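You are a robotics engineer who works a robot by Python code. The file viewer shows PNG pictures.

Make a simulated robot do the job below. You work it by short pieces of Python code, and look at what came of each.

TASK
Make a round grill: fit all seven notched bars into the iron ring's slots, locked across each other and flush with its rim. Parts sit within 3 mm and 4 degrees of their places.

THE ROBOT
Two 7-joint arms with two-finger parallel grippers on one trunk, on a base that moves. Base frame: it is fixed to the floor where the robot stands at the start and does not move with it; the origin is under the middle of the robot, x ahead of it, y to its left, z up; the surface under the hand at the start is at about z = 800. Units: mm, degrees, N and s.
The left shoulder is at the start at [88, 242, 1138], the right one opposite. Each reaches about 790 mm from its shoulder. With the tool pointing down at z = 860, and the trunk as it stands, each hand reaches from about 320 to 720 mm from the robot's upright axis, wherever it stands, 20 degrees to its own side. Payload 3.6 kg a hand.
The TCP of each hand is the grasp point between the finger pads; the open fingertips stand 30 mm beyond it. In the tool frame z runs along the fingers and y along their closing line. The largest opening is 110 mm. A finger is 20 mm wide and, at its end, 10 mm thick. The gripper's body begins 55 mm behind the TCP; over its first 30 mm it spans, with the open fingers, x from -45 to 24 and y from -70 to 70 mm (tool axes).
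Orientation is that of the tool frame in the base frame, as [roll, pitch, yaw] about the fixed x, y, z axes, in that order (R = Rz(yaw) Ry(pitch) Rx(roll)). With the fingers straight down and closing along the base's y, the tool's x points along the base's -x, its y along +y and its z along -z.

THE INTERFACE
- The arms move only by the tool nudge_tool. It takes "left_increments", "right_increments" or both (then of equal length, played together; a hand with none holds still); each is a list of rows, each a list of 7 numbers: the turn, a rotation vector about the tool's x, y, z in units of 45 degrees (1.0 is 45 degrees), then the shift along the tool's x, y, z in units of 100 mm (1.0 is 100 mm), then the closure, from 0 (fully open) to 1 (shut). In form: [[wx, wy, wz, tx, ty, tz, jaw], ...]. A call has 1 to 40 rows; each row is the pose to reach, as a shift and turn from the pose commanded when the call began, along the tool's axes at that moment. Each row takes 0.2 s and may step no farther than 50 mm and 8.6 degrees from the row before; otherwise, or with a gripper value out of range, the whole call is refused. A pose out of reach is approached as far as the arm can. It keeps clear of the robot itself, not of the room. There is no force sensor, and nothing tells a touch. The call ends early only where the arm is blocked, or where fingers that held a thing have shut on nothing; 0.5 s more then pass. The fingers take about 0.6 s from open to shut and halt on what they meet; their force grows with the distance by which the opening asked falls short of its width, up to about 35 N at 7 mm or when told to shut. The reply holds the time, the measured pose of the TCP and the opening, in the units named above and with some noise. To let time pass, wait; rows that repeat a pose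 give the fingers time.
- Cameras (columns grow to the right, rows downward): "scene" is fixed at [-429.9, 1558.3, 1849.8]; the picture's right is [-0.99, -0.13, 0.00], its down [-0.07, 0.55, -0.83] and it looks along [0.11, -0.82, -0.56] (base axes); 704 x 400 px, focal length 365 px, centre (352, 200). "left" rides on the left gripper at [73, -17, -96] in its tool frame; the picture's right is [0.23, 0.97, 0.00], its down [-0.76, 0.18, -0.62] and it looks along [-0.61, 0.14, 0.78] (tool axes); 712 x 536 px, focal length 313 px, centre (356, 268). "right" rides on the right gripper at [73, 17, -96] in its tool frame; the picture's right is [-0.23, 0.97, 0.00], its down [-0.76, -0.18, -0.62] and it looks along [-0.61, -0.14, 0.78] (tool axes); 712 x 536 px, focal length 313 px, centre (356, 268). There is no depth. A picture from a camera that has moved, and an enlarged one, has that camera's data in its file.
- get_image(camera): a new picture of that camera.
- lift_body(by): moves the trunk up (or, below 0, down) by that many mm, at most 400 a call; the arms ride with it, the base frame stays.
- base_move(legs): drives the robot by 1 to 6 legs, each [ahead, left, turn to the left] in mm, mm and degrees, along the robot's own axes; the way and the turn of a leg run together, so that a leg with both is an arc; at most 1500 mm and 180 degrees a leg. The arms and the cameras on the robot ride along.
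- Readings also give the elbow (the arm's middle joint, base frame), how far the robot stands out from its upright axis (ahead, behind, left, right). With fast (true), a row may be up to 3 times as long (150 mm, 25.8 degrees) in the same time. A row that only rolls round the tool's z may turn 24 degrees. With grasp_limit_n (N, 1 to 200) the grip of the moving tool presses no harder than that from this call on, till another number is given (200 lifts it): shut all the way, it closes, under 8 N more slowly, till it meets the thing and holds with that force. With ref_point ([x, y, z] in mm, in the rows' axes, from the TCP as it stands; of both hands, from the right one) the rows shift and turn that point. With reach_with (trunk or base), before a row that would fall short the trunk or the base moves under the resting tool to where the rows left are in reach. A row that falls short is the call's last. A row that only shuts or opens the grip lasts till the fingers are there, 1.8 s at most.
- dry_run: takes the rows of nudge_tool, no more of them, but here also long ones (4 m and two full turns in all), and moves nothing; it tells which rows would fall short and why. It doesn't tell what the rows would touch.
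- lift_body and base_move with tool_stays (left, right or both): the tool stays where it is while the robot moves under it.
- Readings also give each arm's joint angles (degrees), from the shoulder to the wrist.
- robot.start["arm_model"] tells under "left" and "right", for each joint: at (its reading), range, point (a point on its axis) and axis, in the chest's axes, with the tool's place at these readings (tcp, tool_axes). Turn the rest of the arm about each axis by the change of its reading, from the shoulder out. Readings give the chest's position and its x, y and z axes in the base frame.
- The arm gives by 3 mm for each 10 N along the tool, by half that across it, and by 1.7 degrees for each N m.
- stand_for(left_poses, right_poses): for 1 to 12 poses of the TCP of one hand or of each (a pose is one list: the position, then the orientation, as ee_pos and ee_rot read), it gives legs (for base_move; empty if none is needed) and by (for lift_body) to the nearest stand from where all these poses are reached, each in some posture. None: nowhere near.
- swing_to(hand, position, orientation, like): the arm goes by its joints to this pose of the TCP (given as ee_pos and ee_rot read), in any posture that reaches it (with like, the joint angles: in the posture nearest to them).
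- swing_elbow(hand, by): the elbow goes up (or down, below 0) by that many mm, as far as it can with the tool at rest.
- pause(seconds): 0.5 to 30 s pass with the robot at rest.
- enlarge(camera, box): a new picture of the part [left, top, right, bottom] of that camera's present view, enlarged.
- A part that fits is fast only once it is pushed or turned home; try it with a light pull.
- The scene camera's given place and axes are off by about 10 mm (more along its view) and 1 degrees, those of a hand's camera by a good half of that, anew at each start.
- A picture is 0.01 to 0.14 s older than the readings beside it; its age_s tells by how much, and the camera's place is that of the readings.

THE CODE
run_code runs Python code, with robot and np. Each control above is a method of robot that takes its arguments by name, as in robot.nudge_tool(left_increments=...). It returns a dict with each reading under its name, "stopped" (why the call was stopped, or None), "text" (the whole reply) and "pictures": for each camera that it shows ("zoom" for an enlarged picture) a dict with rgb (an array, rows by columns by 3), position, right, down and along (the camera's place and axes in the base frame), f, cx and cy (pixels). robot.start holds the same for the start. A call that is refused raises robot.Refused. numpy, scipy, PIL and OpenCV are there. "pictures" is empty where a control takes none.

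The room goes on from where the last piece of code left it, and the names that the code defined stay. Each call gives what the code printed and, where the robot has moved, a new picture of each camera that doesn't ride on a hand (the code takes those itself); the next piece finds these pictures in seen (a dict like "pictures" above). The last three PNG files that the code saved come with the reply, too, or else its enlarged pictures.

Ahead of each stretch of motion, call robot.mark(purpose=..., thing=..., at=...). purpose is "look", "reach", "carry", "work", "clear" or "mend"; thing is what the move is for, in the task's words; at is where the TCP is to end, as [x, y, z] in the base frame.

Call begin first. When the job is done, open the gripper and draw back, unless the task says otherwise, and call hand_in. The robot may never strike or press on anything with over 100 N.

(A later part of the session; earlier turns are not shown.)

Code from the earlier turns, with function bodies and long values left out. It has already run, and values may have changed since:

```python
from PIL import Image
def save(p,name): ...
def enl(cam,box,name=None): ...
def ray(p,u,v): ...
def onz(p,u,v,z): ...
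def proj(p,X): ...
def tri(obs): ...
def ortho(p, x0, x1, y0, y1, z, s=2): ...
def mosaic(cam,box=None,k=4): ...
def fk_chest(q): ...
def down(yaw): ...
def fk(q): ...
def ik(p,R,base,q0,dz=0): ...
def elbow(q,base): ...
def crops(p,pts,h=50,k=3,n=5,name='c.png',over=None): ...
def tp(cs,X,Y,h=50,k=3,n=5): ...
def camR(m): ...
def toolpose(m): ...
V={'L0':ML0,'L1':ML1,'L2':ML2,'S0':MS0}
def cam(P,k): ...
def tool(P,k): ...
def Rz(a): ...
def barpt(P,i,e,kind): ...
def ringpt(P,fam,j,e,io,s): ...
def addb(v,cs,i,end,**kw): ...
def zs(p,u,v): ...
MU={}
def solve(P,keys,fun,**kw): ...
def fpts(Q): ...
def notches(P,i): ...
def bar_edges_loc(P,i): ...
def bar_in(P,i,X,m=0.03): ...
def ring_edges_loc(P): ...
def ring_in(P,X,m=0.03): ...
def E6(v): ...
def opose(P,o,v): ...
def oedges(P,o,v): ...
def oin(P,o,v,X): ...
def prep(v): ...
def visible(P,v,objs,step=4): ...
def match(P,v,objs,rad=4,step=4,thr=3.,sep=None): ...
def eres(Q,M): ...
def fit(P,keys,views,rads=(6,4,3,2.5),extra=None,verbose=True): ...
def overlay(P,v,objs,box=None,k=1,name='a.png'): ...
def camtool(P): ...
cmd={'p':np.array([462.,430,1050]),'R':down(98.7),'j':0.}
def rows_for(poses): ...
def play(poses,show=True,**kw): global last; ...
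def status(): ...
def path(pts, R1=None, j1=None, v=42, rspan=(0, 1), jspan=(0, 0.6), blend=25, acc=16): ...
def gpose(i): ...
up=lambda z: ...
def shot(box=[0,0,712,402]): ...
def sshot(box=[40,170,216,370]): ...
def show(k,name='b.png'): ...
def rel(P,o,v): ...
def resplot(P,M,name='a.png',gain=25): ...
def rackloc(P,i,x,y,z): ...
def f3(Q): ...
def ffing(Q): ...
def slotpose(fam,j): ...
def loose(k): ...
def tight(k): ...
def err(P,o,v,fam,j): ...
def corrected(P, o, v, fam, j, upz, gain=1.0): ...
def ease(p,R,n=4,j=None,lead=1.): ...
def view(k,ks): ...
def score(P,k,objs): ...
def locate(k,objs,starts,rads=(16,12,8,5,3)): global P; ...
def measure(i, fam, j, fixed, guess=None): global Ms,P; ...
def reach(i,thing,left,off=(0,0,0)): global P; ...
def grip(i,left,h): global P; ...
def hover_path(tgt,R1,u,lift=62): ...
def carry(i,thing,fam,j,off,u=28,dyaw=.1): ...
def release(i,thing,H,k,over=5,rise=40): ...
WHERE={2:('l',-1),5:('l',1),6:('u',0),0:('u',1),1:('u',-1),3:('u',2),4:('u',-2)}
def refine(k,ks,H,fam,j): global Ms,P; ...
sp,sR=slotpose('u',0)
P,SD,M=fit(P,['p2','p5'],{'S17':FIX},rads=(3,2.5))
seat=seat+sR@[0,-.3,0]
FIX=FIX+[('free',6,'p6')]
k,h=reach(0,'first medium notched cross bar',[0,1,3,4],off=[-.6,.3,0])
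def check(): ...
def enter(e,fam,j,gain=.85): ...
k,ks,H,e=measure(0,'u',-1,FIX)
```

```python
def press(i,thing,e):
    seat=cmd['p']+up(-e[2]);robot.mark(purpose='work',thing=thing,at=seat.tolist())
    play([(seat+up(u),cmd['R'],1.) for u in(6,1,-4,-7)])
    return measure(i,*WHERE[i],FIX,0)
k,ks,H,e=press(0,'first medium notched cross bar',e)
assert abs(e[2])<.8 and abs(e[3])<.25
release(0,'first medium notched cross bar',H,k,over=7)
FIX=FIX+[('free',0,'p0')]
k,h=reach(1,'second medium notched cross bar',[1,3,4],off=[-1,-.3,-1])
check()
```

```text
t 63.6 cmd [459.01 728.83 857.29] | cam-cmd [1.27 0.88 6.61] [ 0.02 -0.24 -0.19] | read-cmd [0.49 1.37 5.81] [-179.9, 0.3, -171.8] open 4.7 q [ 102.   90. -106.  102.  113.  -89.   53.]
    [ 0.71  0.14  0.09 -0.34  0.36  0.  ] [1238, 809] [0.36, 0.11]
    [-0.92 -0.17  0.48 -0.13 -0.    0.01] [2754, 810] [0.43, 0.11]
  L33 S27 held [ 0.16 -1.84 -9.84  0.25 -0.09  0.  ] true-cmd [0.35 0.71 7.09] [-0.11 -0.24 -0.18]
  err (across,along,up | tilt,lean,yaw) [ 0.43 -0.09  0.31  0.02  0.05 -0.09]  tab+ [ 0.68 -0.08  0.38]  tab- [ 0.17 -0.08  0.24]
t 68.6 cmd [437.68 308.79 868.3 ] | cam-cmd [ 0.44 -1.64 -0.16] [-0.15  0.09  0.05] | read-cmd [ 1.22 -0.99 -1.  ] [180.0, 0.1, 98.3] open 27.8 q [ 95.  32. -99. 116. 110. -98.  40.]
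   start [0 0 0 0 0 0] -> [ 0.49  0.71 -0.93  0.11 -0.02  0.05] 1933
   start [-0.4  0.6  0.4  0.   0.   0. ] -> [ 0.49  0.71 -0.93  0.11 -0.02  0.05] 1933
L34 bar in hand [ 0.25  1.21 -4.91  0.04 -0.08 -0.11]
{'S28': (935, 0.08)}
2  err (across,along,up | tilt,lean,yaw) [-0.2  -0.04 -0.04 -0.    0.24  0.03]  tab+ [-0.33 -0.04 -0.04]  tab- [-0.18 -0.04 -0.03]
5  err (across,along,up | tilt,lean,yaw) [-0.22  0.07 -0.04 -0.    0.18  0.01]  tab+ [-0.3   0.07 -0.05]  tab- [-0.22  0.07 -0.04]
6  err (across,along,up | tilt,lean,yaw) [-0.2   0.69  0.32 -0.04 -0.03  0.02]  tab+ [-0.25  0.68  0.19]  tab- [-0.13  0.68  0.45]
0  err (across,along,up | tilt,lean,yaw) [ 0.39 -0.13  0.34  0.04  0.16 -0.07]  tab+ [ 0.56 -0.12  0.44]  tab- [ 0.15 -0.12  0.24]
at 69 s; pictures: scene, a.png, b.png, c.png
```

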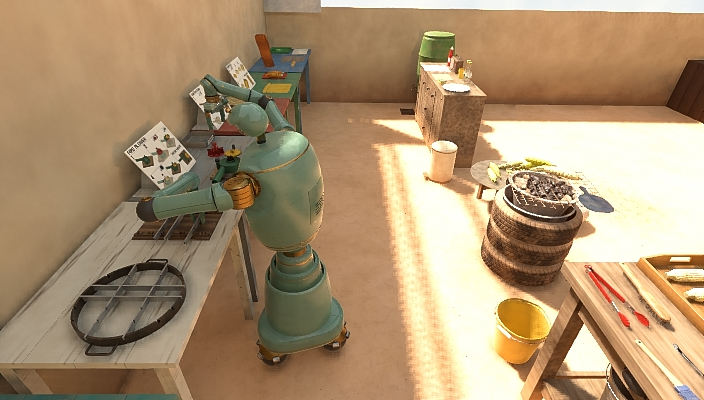

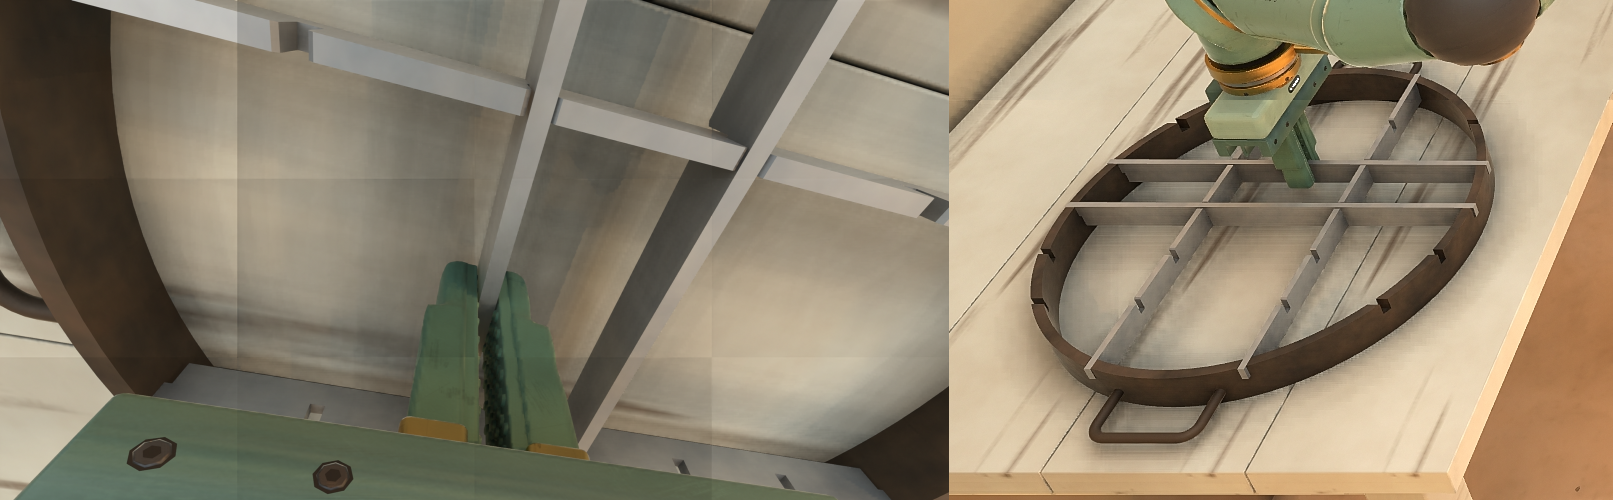

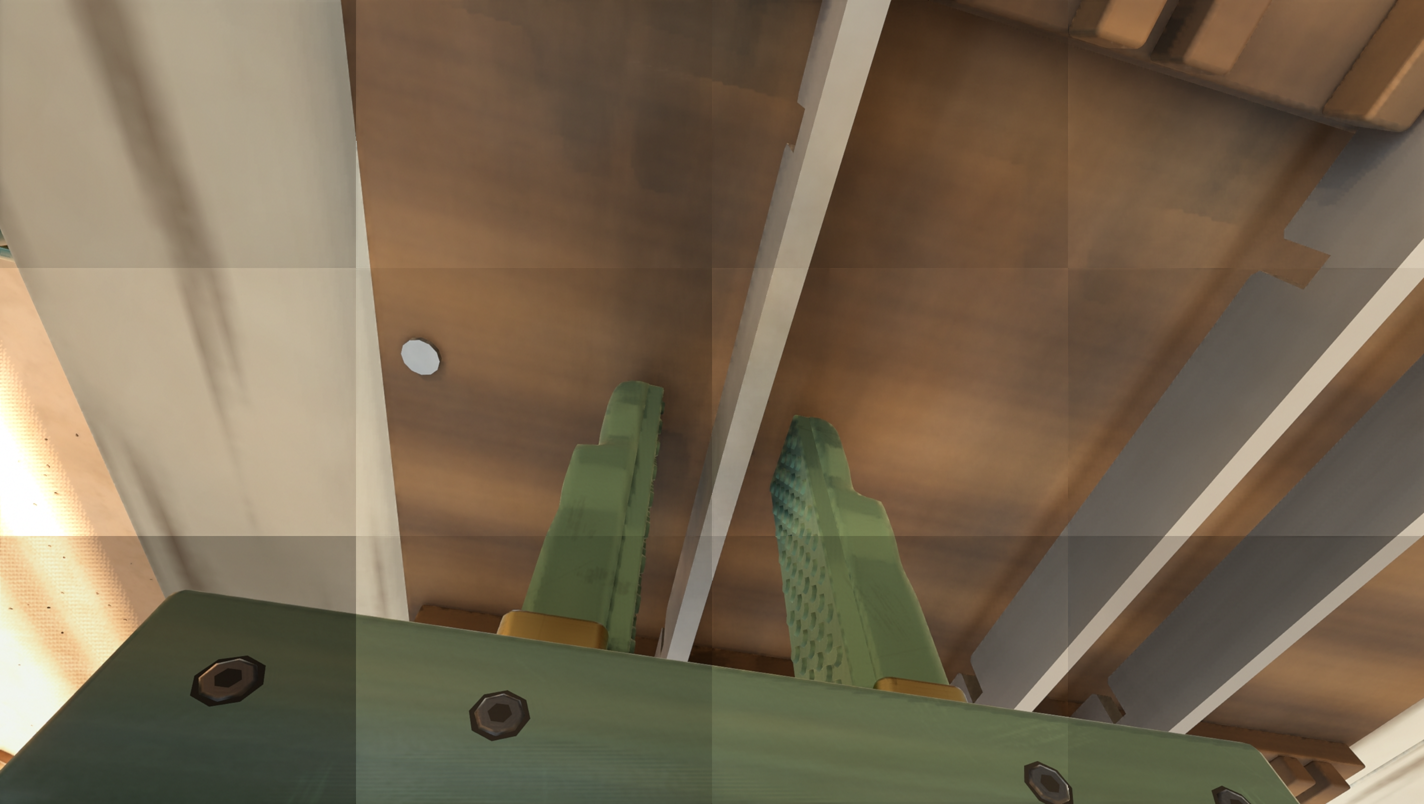

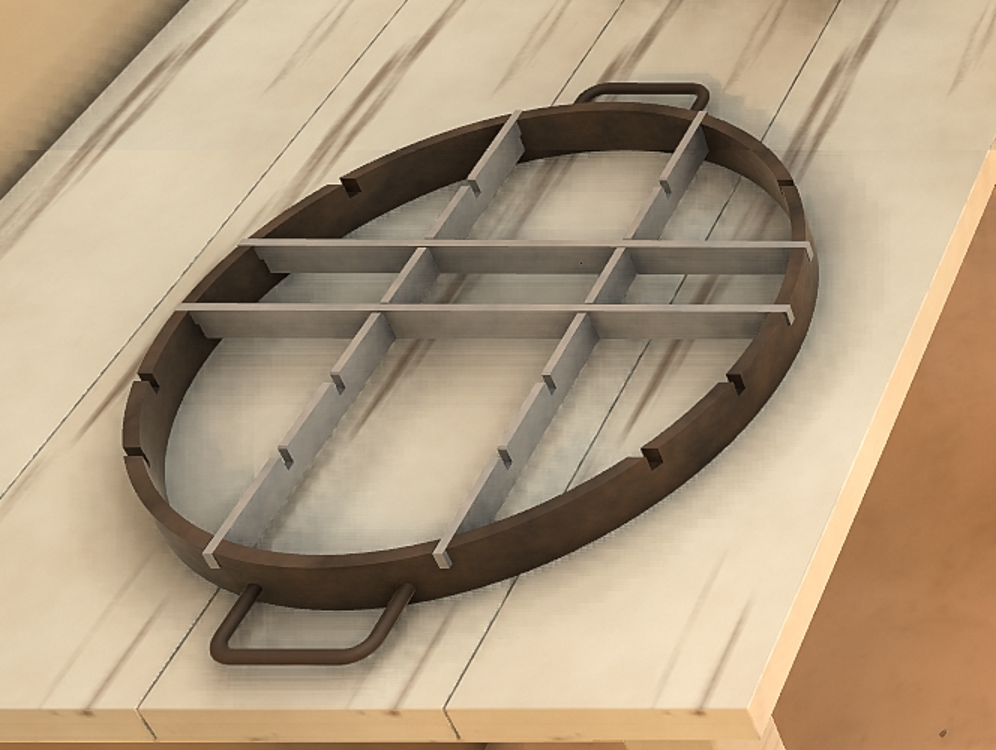

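```python
grip(1,[1,3,4],h)
tgt,Rn=carry(1,'second medium notched cross bar','u',1,np.array([-.8,-.3,0]),dyaw=0.05)
k,ks,H,e=measure(1,'u',1,FIX)
```

```text
t 69.4 cmd [437.68 308.79 868.3 ] | cam-cmd [ 0.65 -1.59 -0.36] [-0.17  0.14  0.04] | read-cmd [ 1.52 -0.89 -1.2 ] [-179.9, 0.1, 98.3] open 4.8 q [ 95.  32. -98. 116. 110. -98.  40.]
   start [-0.4  0.6  0.2  0.   0.   0. ] -> [ 0.58  0.81 -1.05  0.04 -0.09  0.03] 1029
   start [0 0 0 0 0 0] -> [ 0.58  0.81 -1.05  0.04 -0.09  0.03] 1029
  from rack [-0.07  1.11 -4.6   0.13 -0.07 -0.07]
{'L35': (500, 0.16)}
  held [ 0.19  0.92 -4.86  0.18 -0.08 -0.08]
t 73.8 cmd [446.56 832.1  887.1 ] | cam-cmd [ 1.12 -0.67 -1.23] [ 0.07 -0.03 -0.03] | read-cmd [-0.16 -0.8  -0.5 ] [179.9, 0.0, -171.7] open 4.8 q [ 97.  94. -98.  87. 119. -94.  35.]
    [-1.    0.22  0.19 -0.03 -0.08  0.01] [3594, 719] [0.41, 0.12]
    [-1.    0.22  0.19 -0.03 -0.08  0.01] [3594, 719] [0.41, 0.12]
  L36 S29 held [ 0.14  0.93 -4.65  0.22 -0.1  -0.05] true-cmd [ 0.12 -0.45 -1.04] [ 0.04 -0.11 -0.02]
  err (across,along,up | tilt,lean,yaw) [-0.69  0.78 27.16  0.11 -0.13 -0.02]  tab+ [-0.6   0.81 27.48]  tab- [-0.74  0.81 26.85]
at 74 s; pictures: scene, a.png
```

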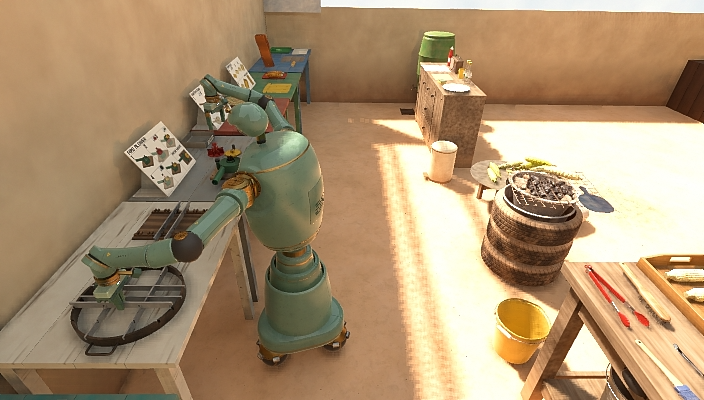

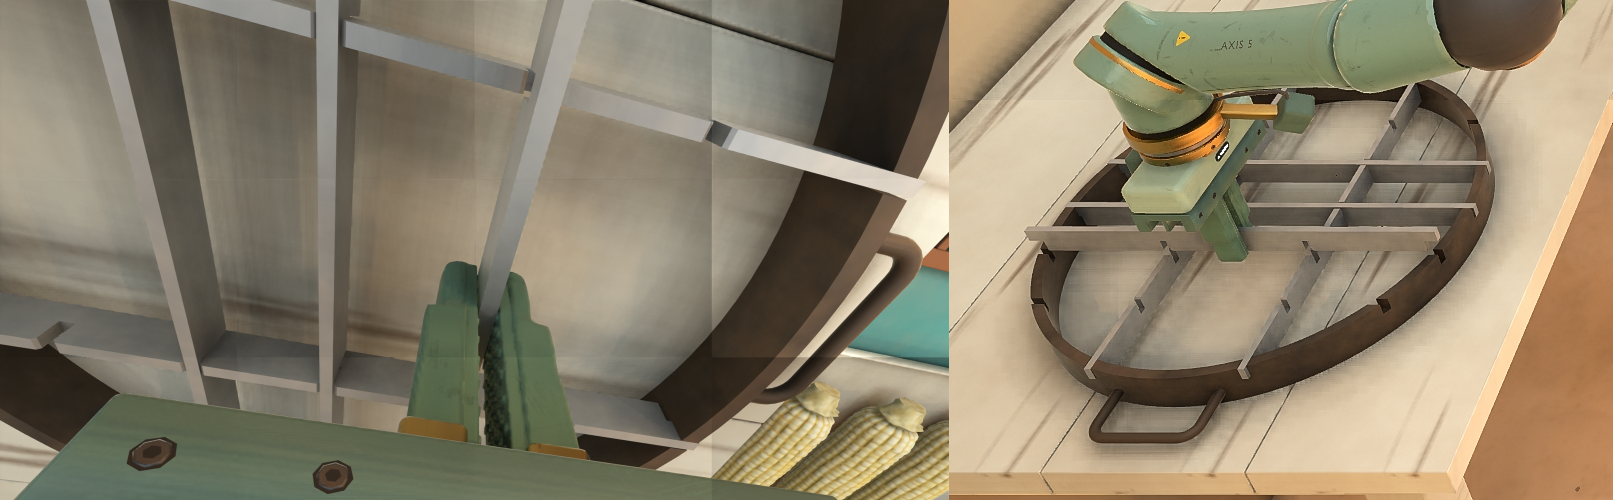

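```python
p0=enter(e,'u',1,gain=.7)
k,ks,H,e=measure(1,'u',1,FIX)
```

```text
t 75.4 cmd [446.89 832.41 869.23] | cam-cmd [ 0.48 -0.75  1.82] [ 0.05 -0.1  -0.01] | read-cmd [ 0.71 -0.01  0.47] [180.0, 0.1, -171.7] open 4.8 q [ 96.  94. -99.  86. 118. -90.  33.]
    [ 0.48  0.68 -1.23 -0.09 -0.01 -0.04] [3141, 780] [0.4, 0.11]
    [ 0.48  0.68 -1.23 -0.09 -0.01 -0.04] [3141, 780] [0.4, 0.11]
  L37 S30 held [ 0.12  0.99 -4.35  0.15 -0.12 -0.05] true-cmd [ 0.96 -0.07  0.59] [-0.04 -0.11 -0.05]
  err (across,along,up | tilt,lean,yaw) [-0.22 -0.42 11.22  0.05 -0.06 -0.02]  tab+ [-0.16 -0.41 11.36]  tab- [-0.25 -0.41 11.09]
at 75 s; pictures: scene, a.png
```

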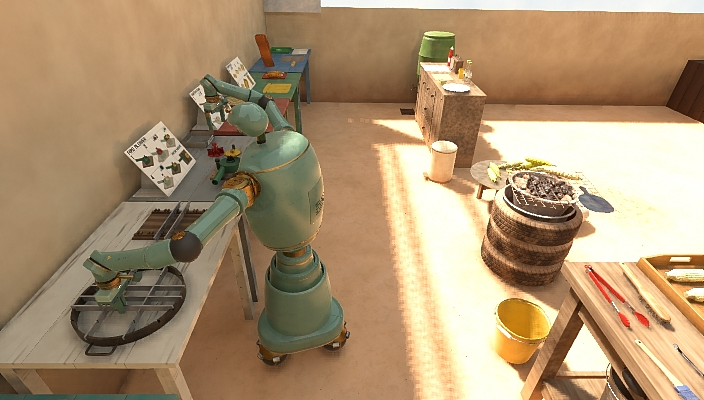

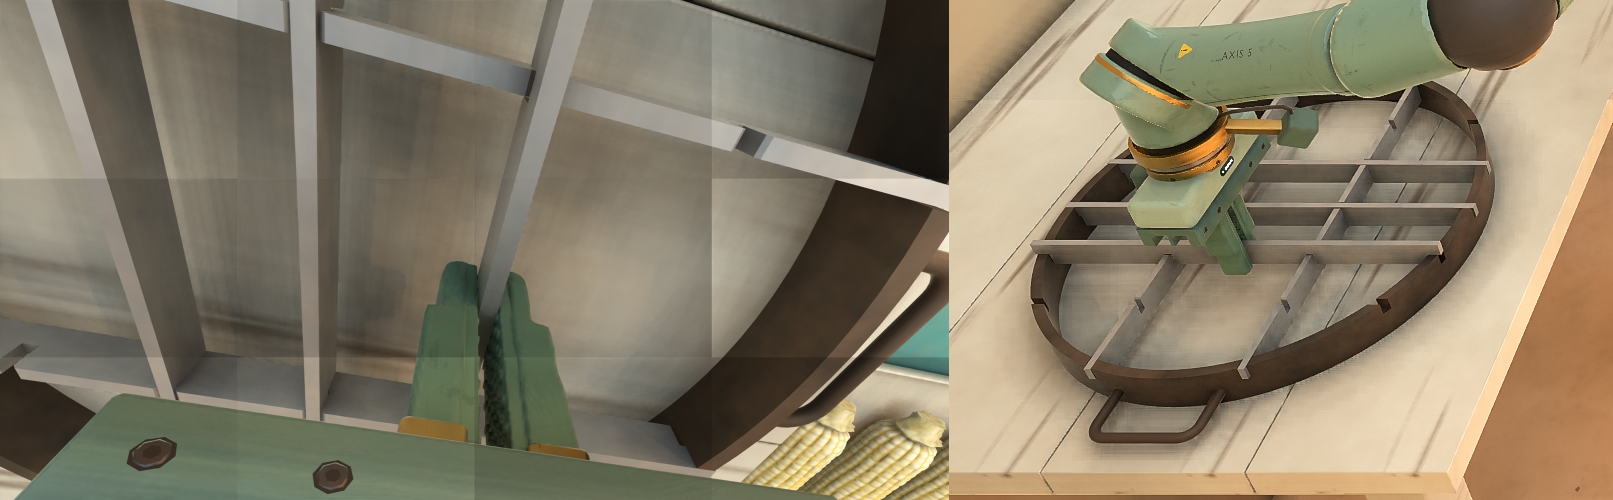

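```python
sp,sR=slotpose('u',1);c=cmd['p'].copy()
r=play([(c+sR@d,cmd['R'],1.) for d in([.35,.6,-.3],[.45,.75,-1.5],[.35,.6,-3])])
k,ks,H,e=measure(1,'u',1,FIX)
```

```text
t 76.3 cmd [446.25 832.67 866.23] | cam-cmd [1.53 0.52 0.3 ] [ 0.11 -0.15 -0.07] | read-cmd [-0.55  0.53 -1.03] [179.9, 0.0, -171.7] open 4.8 q [ 95.  94. -99.  86. 118. -89.  33.]
    [-1.05 -0.28 -0.83 -0.12  0.02  0.04] [3122, 782] [0.42, 0.11]
    [-1.05 -0.28 -0.83 -0.12  0.02  0.04] [3122, 782] [0.42, 0.11]
  L38 S31 held [ 0.14  0.41 -4.51  0.23 -0.11 -0.04] true-cmd [ 0.48  0.24 -0.53] [-0.01 -0.13 -0.03]
  err (across,along,up | tilt,lean,yaw) [ 0.53  0.03  6.94  0.1  -0.08  0.  ]  tab+ [0.53 0.05 7.24]  tab- [0.56 0.05 6.65]
at 76 s; pictures: scene, a.png
```

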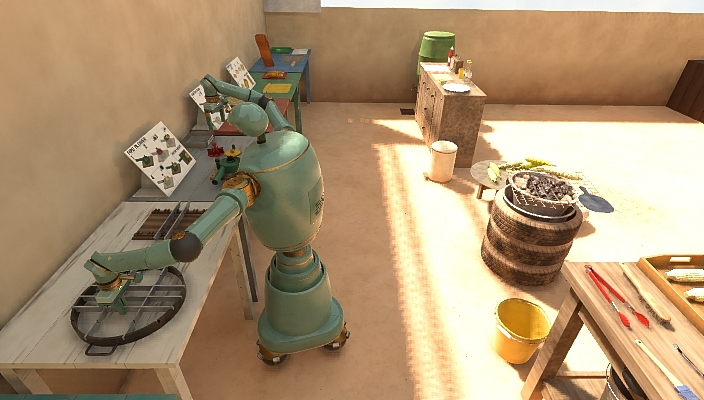

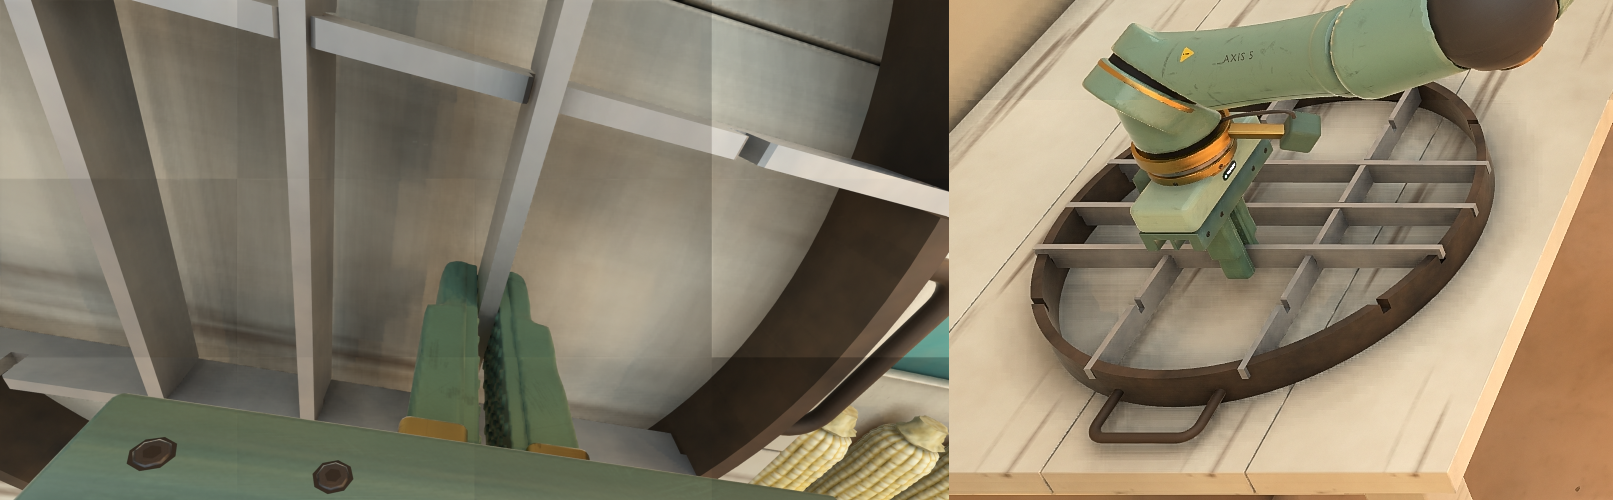

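```python
def press(i,thing,e):
    seat=cmd['p']+up(-e[2]);robot.mark(purpose='work',thing=thing,at=seat.tolist())
    play([(seat+up(u),cmd['R'],1.) for u in(e[2]-3,0.5,-4,-7)])
    return measure(i,*WHERE[i],FIX,0)
k,ks,H,e=press(1,'second medium notched cross bar',e)
assert abs(e[2])<.8 and abs(e[3])<.25
release(1,'second medium notched cross bar',H,k,over=7)
FIX=FIX+[('free',1,'p1')]
k,h=reach(3,'first short notched cross bar',[3,4],off=[-.8,.5,0])
check()
```

```text
t 77.4 cmd [446.25 832.67 852.29] | cam-cmd [0.59 1.86 6.53] [ 0.03 -0.08  0.  ] | read-cmd [0.35 2.03 6.21] [179.9, 0.1, -171.7] open 4.8 q [  94.   93. -100.   85.  117.  -87.   32.]
    [-0.17 -1.05 -1.03  0.27 -0.06  0.  ] [1396, 751] [0.69, 0.14]
    [-0.23 -1.59  0.13 -0.06 -0.2  -0.04] [2961, 766] [0.49, 0.12]
  L39 S32 held [ 0.12  0.85 -4.46  0.26 -0.12 -0.03] true-cmd [0.37 0.27 6.66] [-0.03 -0.29 -0.04]
  err (across,along,up | tilt,lean,yaw) [ 0.56  0.57  0.25 -0.01 -0.04  0.01]  tab+ [0.55 0.56 0.21]  tab- [0.59 0.56 0.29]
t 82.6 cmd [528.96 322.64 869.3 ] | cam-cmd [ 0.82 -0.72 -1.75] [ 0.18  0.06 -0.08] | read-cmd [-0.36  0.06 -1.8 ] [-180.0, -0.2, 98.1] open 27.8 q [  92.   30.  -92.   97.  113. -102.   23.]
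   start [0 0 0 0 0 0] -> [-0.61  0.58 -0.59  0.02  0.04 -0.09] 1525
   start [-0.4  0.6  0.4  0.   0.   0. ] -> [-0.61  0.58 -0.59  0.02  0.04 -0.09] 1525
L40 bar in hand [ 0.54 -0.46 -4.66 -0.21 -0.08  0.17]
{'S33': (1004, 0.07)}
2  err (across,along,up | tilt,lean,yaw) [-0.2  -0.04 -0.04 -0.    0.2   0.02]  tab+ [-0.31 -0.04 -0.04]  tab- [-0.17 -0.04 -0.03]
5  err (across,along,up | tilt,lean,yaw) [-0.22  0.1  -0.05 -0.    0.06  0.02]  tab+ [-0.28  0.1  -0.05]  tab- [-0.18  0.1  -0.04]
6  err (across,along,up | tilt,lean,yaw) [-0.18  0.69  0.32 -0.04 -0.04  0.02]  tab+ [-0.24  0.68  0.19]  tab- [-0.11  0.68  0.45]
0  err (across,along,up | tilt,lean,yaw) [ 0.4  -0.17  0.35  0.04  0.16 -0.07]  tab+ [ 0.58 -0.16  0.46]  tab- [ 0.15 -0.16  0.23]
1  err (across,along,up | tilt,lean,yaw) [0.52 0.7  0.22 0.   0.27 0.02]  tab+ [0.4  0.7  0.23]  tab- [0.52 0.7  0.22]
at 83 s; pictures: scene, a.png, b.png, c.png
```

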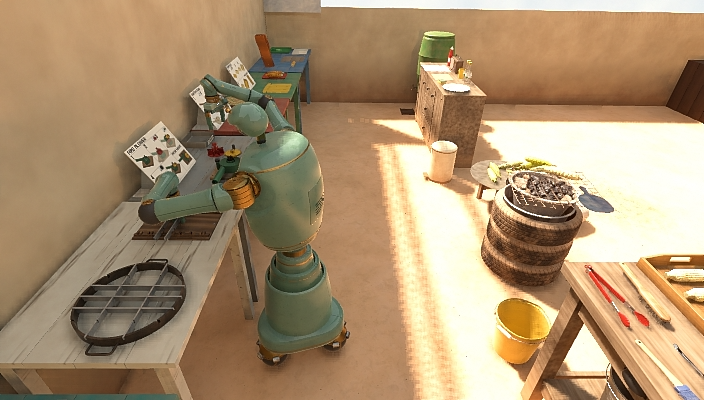

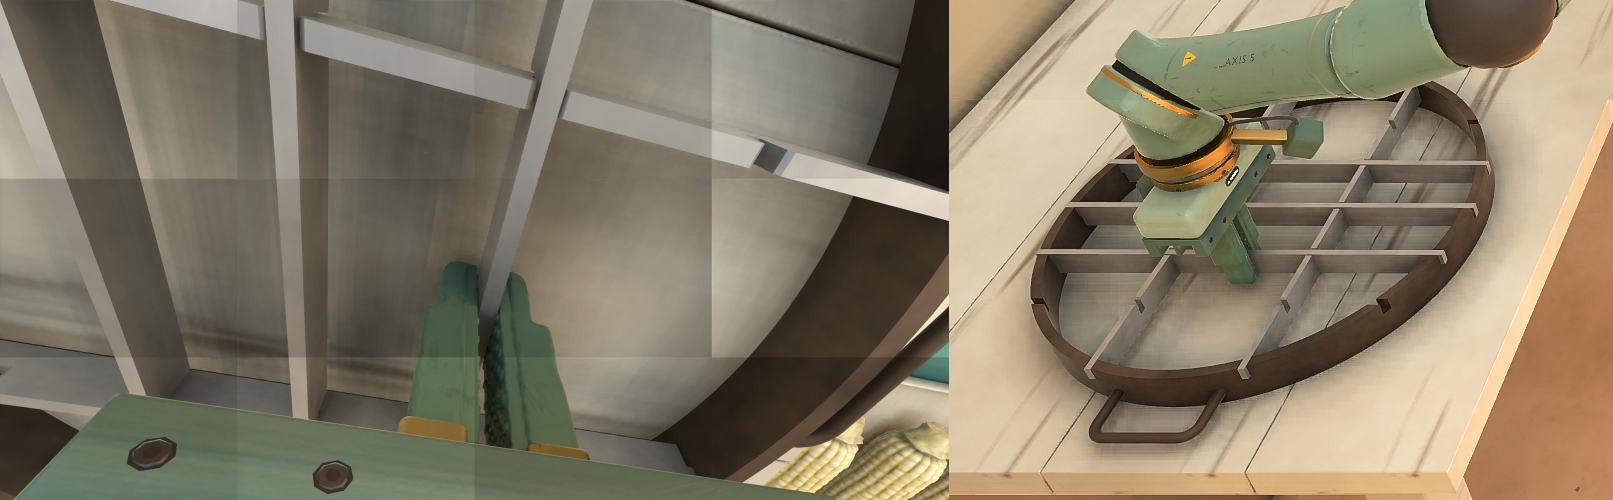

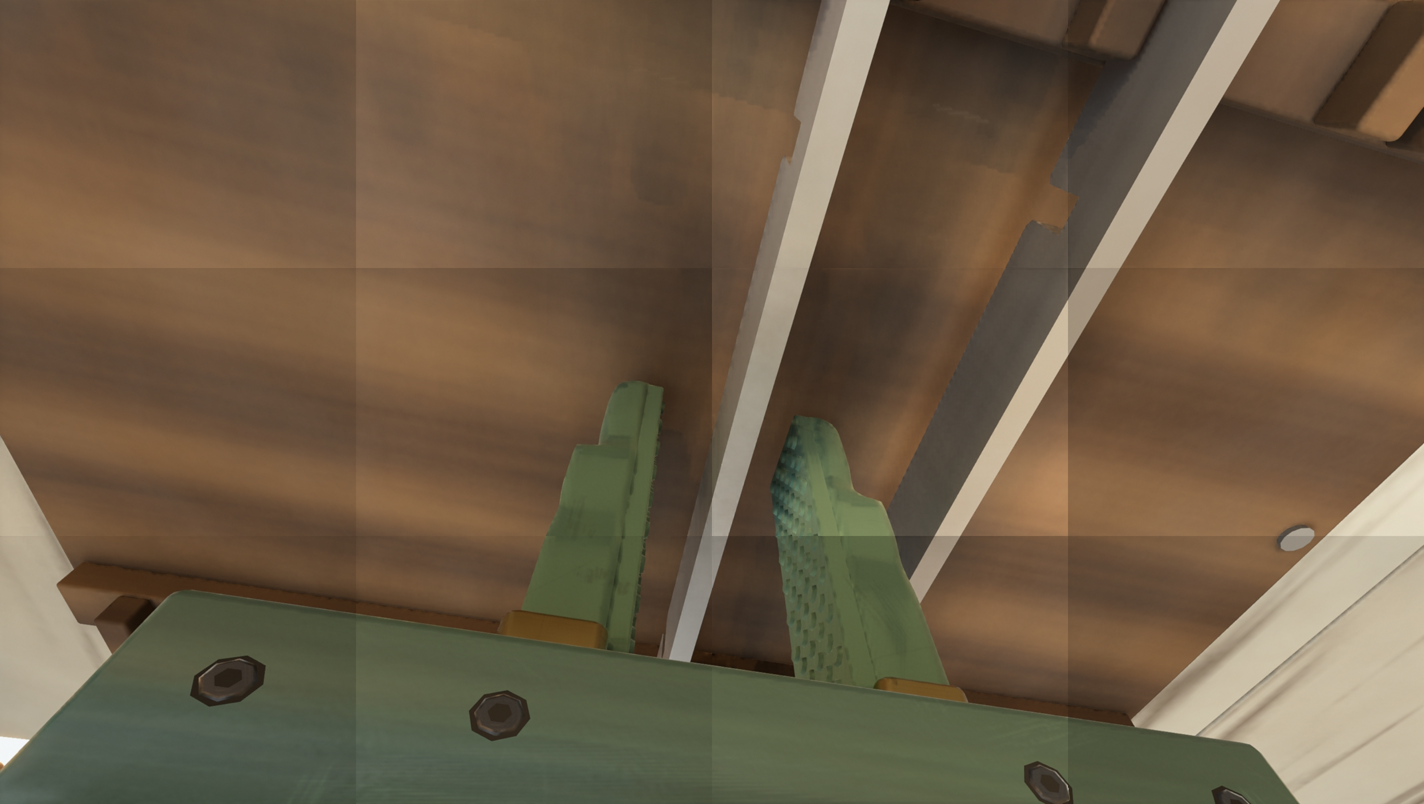

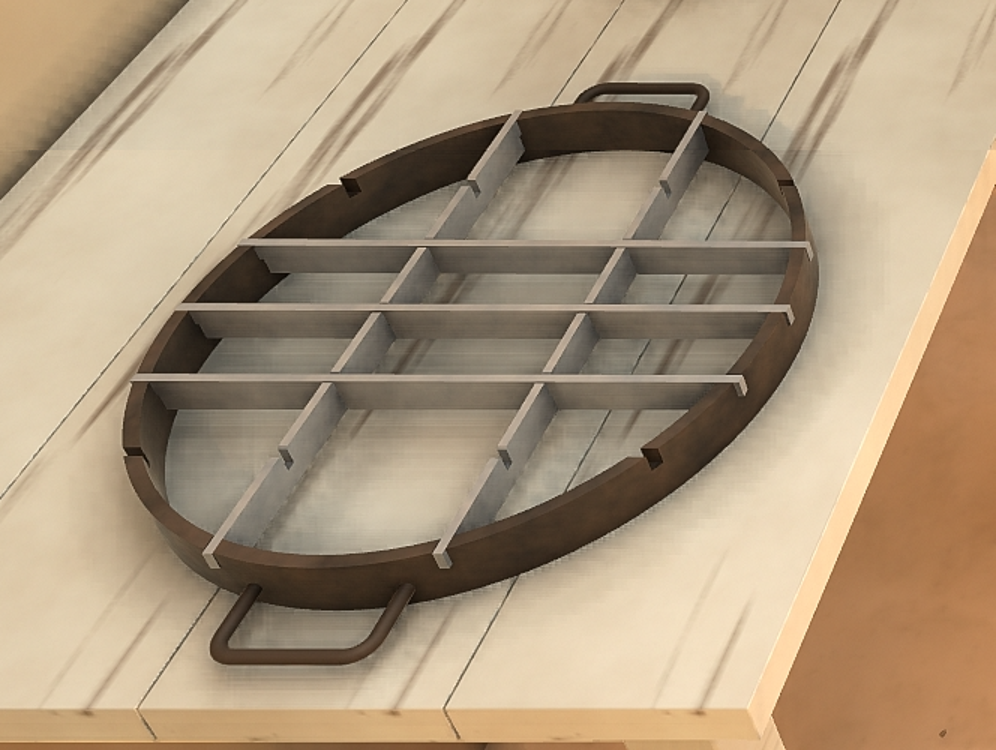

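```python
grip(3,[3,4],h)
tgt,Rn=carry(3,'first short notched cross bar','u',-2,np.array([-.5,.4,0]),dyaw=0.1)
k,ks,H,e=measure(3,'u',-2,FIX)
```

```text
t 83.4 cmd [528.96 322.64 869.3 ] | cam-cmd [ 1.34 -0.63 -1.43] [ 0.16  0.08 -0.04] | read-cmd [ 0.14  0.16 -1.4 ] [-180.0, -0.2, 98.1] open 4.8 q [  92.   30.  -92.   97.  113. -102.   23.]
   start [-0.4  0.6  0.2  0.   0.   0. ] -> [-0.79  0.87 -0.75  0.08 -0.02 -0.04] 785
   start [0 0 0 0 0 0] -> [-0.78  0.87 -0.75  0.08 -0.02 -0.04] 785
  from rack [ 0.14 -0.79 -4.81 -0.24 -0.03  0.08]
{'L41': (510, 0.1)}
  held [ 0.17 -0.91 -4.89 -0.23 -0.02  0.  ]
t 87.4 cmd [467.18 678.11 887.13] | cam-cmd [1.73 0.82 0.24] [-0.17 -0.12 -0.25] | read-cmd [-0.08 -0.21  1.37] [-179.9, 0.1, -171.8] open 4.8 q [ 99.  87. -99. 109. 115. -96.  66.]
    [-1.19 -0.76  1.22  0.02  0.12  0.02] [3627, 924] [0.42, 0.1]
    [-1.19 -0.76  1.22  0.02  0.12  0.02] [3627, 924] [0.42, 0.1]
  L42 S34 held [ 0.18 -0.91 -4.82 -0.24 -0.06 -0.06] true-cmd [0.54 0.05 1.46] [-0.15 -0.   -0.23]
  err (across,along,up | tilt,lean,yaw) [ 0.43 -0.09 29.53 -0.22  0.08 -0.19]  tab+ [ 0.88 -0.14 28.98]  tab- [-0.05 -0.14 30.09]
at 87 s; pictures: scene, a.png
```

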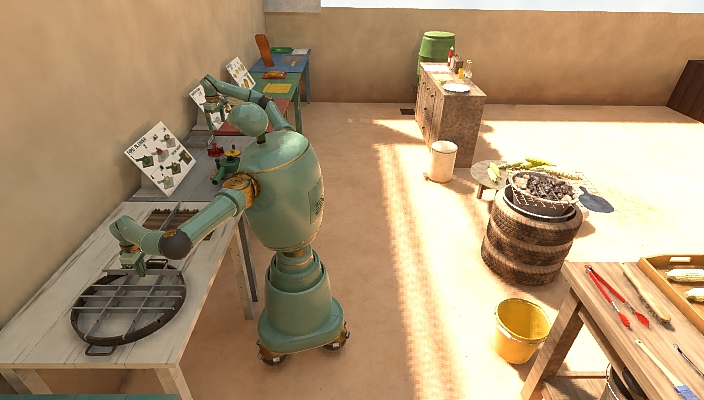

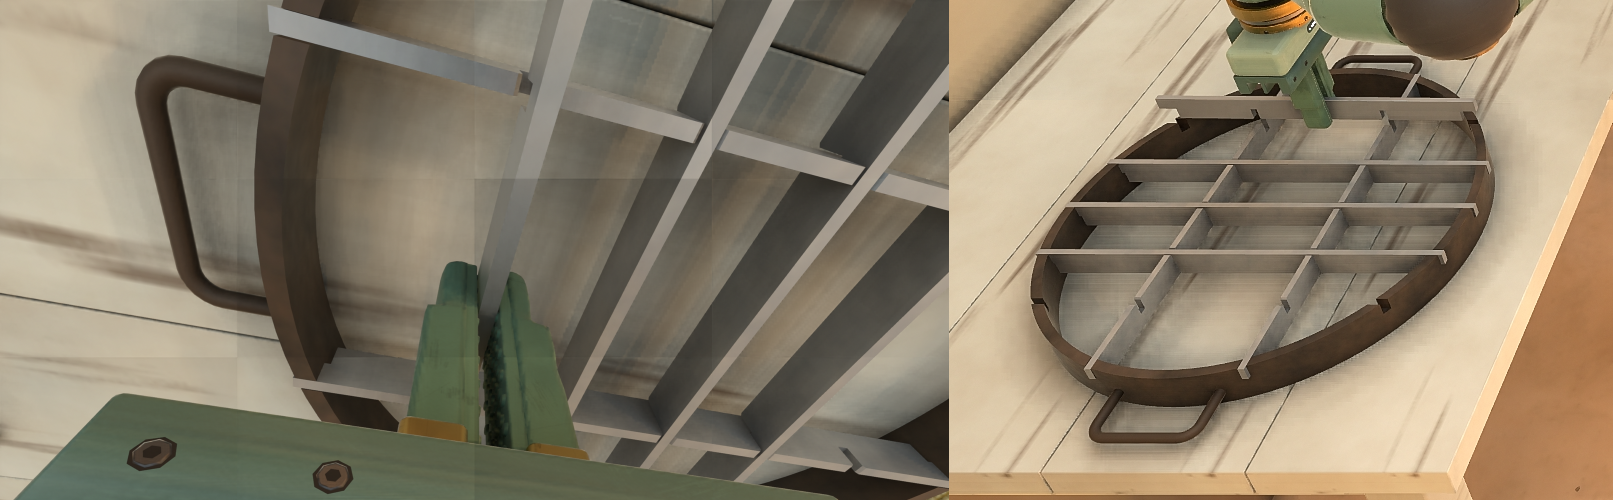

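```python
def enter(e,fam,j,gain=.8):
    sp,sR=slotpose(fam,j);p0=cmd['p']-sR@[(e[0]-.2)*gain,(e[1]-.3)*gain,e[2]];R=Rz(-.7*(e[5]+.02))@cmd['R'];b=-.4*np.sign(j)
    play([(p0+sR@[a,0,u],R,1.) for a,u in[(b,26),(b,22.5),(b/2,17),(0,13.5),(0,11.5),(-b,10.3),(b/2,8.8)]])
    return p0
p0=enter(e,'u',-2)
k,ks,H,e=measure(3,'u',-2,FIX)
```

```text
t 89.1 cmd [466.86 678.08 866.4 ] | cam-cmd [ 0.69  0.62 -0.82] [-0.12 -0.11 -0.29] | read-cmd [-0.86 -0.68 -0.3 ] [-179.9, 0.1, -171.7] open 4.8 q [  96.   86. -100.  108.  112.  -91.   64.]
    [ 0.69 -0.53  0.66 -0.05 -0.1  -0.01] [2430, 906] [0.22, 0.1]
    [-0.84 -0.75  0.62 -0.04 -0.08 -0.  ] [3620, 909] [0.25, 0.1]
  L43 S35 held [ 0.16 -0.89 -4.66 -0.2  -0.09 -0.03] true-cmd [-0.15 -0.14 -0.19] [-0.16 -0.19 -0.29]
  err (across,along,up | tilt,lean,yaw) [ 0.33  0.94  7.31 -0.36  0.1  -0.1 ]  tab+ [0.57 0.86 6.41]  tab- [0.06 0.86 8.21]
at 89 s; pictures: scene, a.png
```

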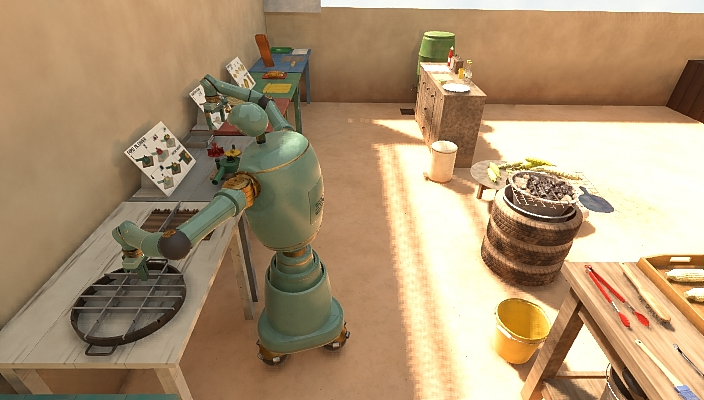

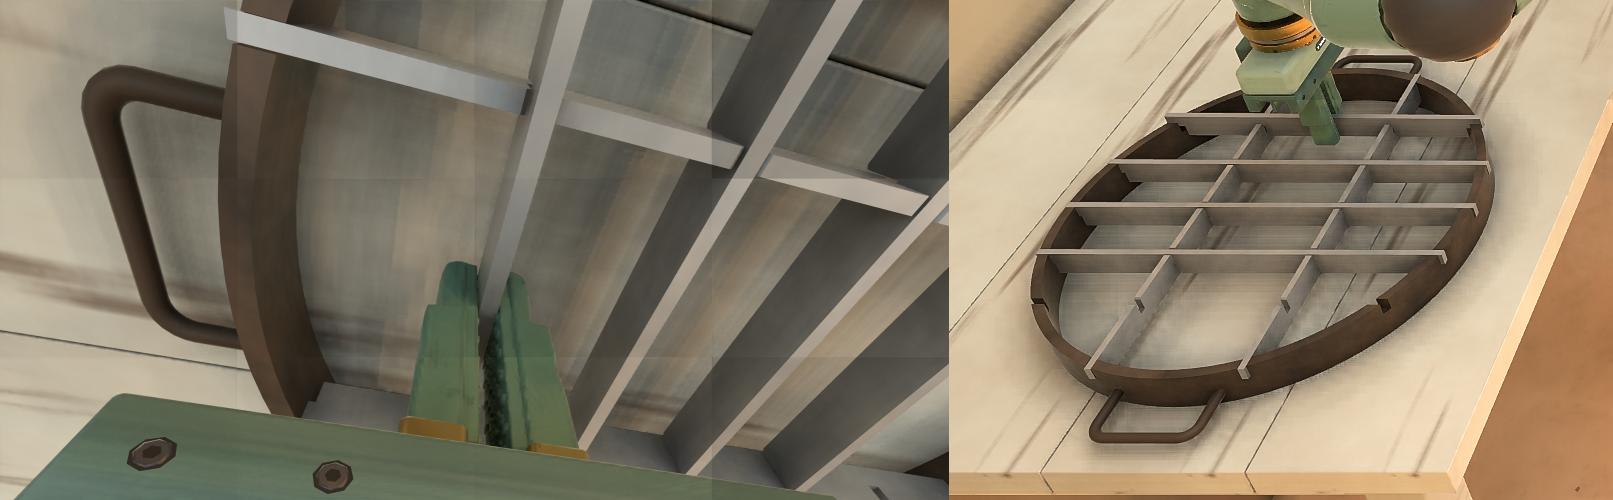

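```python
def press(i,thing,e):
    sp,sR=slotpose(*WHERE[i]);seat=cmd['p']-sR@[0,(e[1]-.3)*.6,e[2]];robot.mark(purpose='work',thing=thing,at=seat.tolist())
    play([(seat+up(u),cmd['R'],1.) for u in(e[2]-3,0.5,-4,-7)])
    return measure(i,*WHERE[i],FIX,0)
k,ks,H,e=press(3,'first short notched cross bar',e)
assert abs(e[2])<.8 and abs(e[3])<.25
release(3,'first short notched cross bar',H,k,over=7)
FIX=FIX+[('free',3,'p3')]
k,h=reach(4,'second short notched cross bar',[4],off=[-.6,.7,1])
check()
```

```text
t 90.2 cmd [467.24 678.13 852.09] | cam-cmd [ 1.54 -0.46  7.75] [-0.14 -0.17 -0.37] | read-cmd [0.06 0.07 7.41] [-179.8, 0.0, -171.8] open 4.8 q [  95.   86. -100.  107.  111.  -89.   63.]
    [ 0.09  0.46 -0.41 -0.11  0.06  0.02] [2365, 892] [0.2, 0.1]
    [-1.37  0.26 -0.42 -0.11  0.07  0.02] [3488, 888] [0.27, 0.1]
  L44 S36 held [ 0.2  -0.92 -4.91 -0.04 -0.06 -0.02] true-cmd [ 0.17 -0.21  7.33] [-0.26 -0.1  -0.35]
  err (across,along,up | tilt,lean,yaw) [ 0.25  0.22  0.27 -0.1   0.2  -0.14]  tab+ [0.56 0.2  0.02]  tab- [-0.15  0.2   0.51]
t 95.1 cmd [574.68 329.38 870.3 ] | cam-cmd [ 1.76 -1.7   1.43] [ 0.17 -0.09 -0.17] | read-cmd [ 0.82 -1.18  0.2 ] [179.9, -0.2, 97.9] open 27.6 q [  94.   28.  -93.   86.  115. -100.   14.]
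   start [0 0 0 0 0 0] -> [-0.58  0.79 -0.67 -0.02  0.03  0.02] 890
   start [-0.4  0.6  0.4  0.   0.   0. ] -> [-0.58  0.79 -0.67 -0.02  0.03  0.02] 890
L45 bar in hand [-0.56  0.28 -8.76 -0.14  0.08  0.15]
{'S37': (1000, 0.08)}
2  err (across,along,up | tilt,lean,yaw) [-0.21 -0.01 -0.04 -0.    0.2   0.02]  tab+ [-0.32 -0.01 -0.04]  tab- [-0.18 -0.01 -0.04]
5  err (across,along,up | tilt,lean,yaw) [-0.21  0.12 -0.05 -0.    0.09  0.02]  tab+ [-0.3   0.12 -0.06]  tab- [-0.17  0.12 -0.04]
6  err (across,along,up | tilt,lean,yaw) [-0.18  0.69  0.32 -0.04 -0.05  0.02]  tab+ [-0.24  0.68  0.19]  tab- [-0.1   0.68  0.44]
0  err (across,along,up | tilt,lean,yaw) [ 0.43 -0.19  0.34  0.02  0.16 -0.1 ]  tab+ [ 0.69 -0.18  0.39]  tab- [ 0.1  -0.18  0.29]
1  err (across,along,up | tilt,lean,yaw) [0.51 0.7  0.22 0.   0.28 0.02]  tab+ [0.4  0.7  0.23]  tab- [0.51 0.7  0.21]
3  err (across,along,up | tilt,lean,yaw) [ 0.27  0.16  0.26 -0.05  0.24 -0.11]  tab+ [0.48 0.15 0.14]  tab- [-0.04  0.15  0.38]
at 95 s; pictures: scene, a.png, b.png, c.png
```

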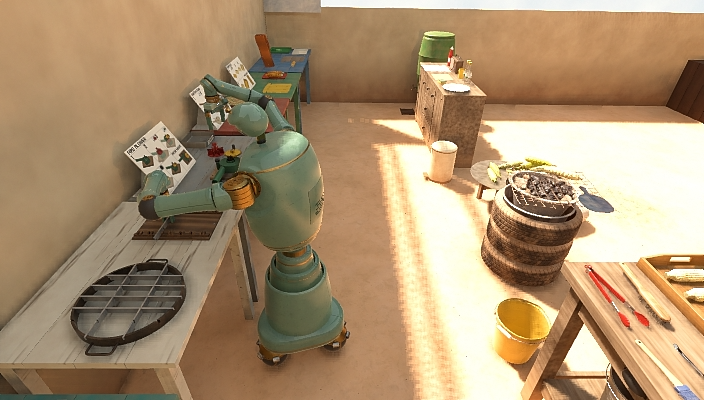

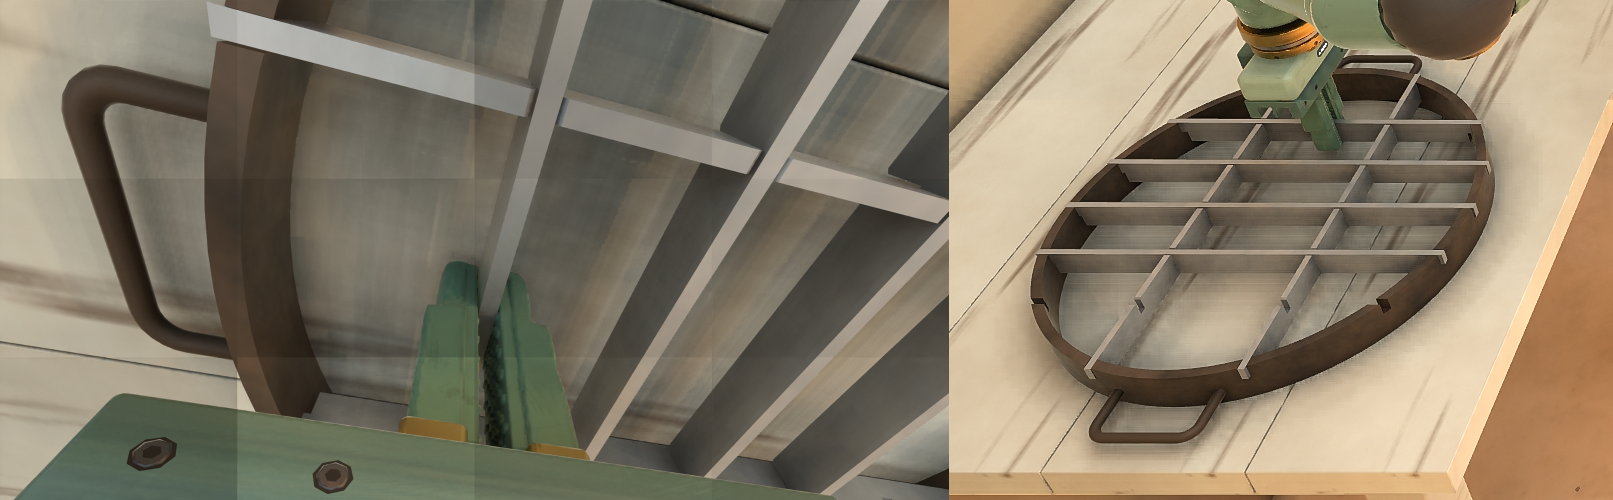

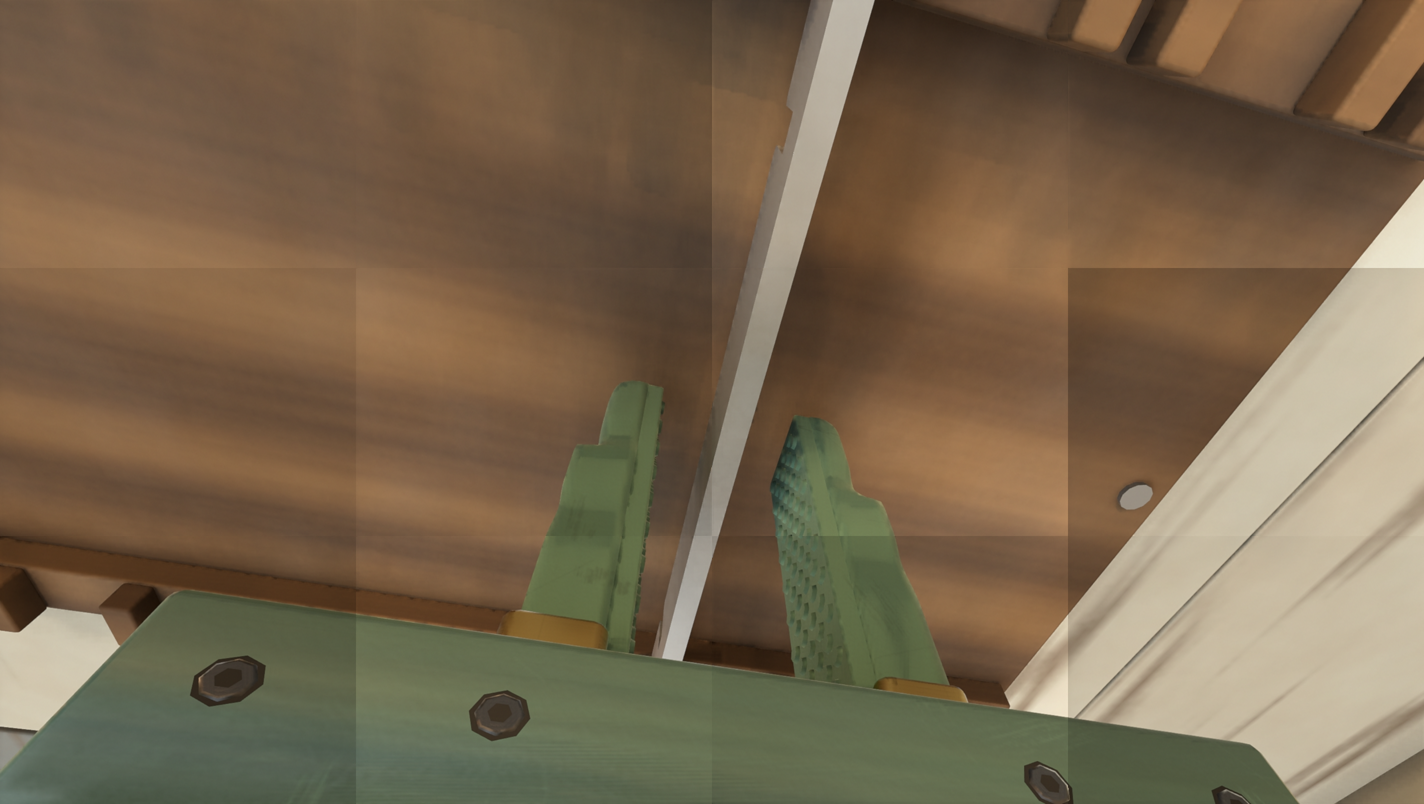

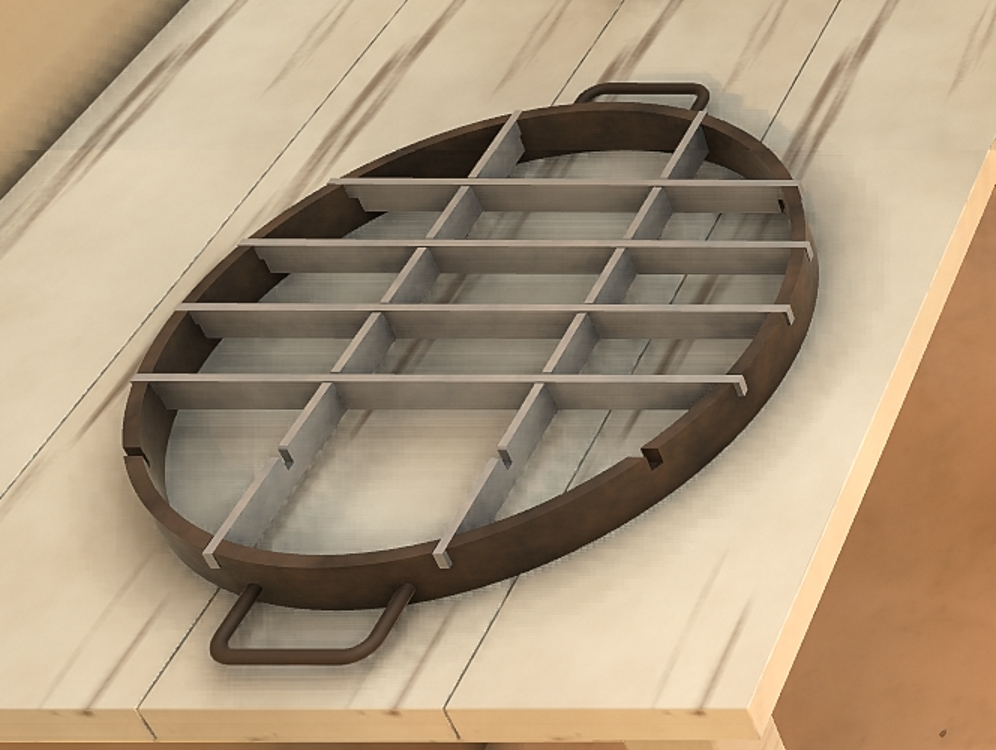

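```python
grip(4,[4],h)
tgt,Rn=carry(4,'second short notched cross bar','u',2,np.array([-.7,-.2,0]),dyaw=0.08)
k,ks,H,e=measure(4,'u',2,FIX)
```

```text
t 95.9 cmd [574.68 329.38 870.3 ] | cam-cmd [ 1.98 -0.28  0.89] [ 0.09 -0.02 -0.06] | read-cmd [0.32 0.22 1.5 ] [-180.0, -0.2, 98.0] open 4.8 q [  94.   28.  -93.   86.  115. -100.   13.]
  from rack [-0.56  0.28 -8.76 -0.14  0.08  0.15]
{'L46': (505, 0.14)}
  held [ 0.18 -0.57 -8.78 -0.22  0.05  0.03]
t 100.5 cmd [437.79 883.49 891.02] | cam-cmd [0.91 0.26 0.92] [-0.06  0.11 -0.19] | read-cmd [-0.09  0.41 -0.72] [179.9, -0.2, -172.0] open 4.8 q [ 95.  94. -95.  76. 122. -95.  25.]
    [-0.51 -0.09 -1.27  0.06  0.08 -0.02] [3770, 775] [0.28, 0.11]
    [-0.51 -0.09 -1.27  0.06  0.08 -0.02] [3770, 775] [0.28, 0.11]
  L47 S38 held [ 0.13 -0.56 -8.26 -0.08 -0.05 -0.03] true-cmd [ 0.39  0.17 -0.35] [-0.01  0.19 -0.2 ]
  err (across,along,up | tilt,lean,yaw) [-0.03  0.35 28.16  0.11 -0.07 -0.15]  tab+ [ 0.36  0.37 28.43]  tab- [-0.4   0.37 27.89]
at 100 s; pictures: scene, a.png
```

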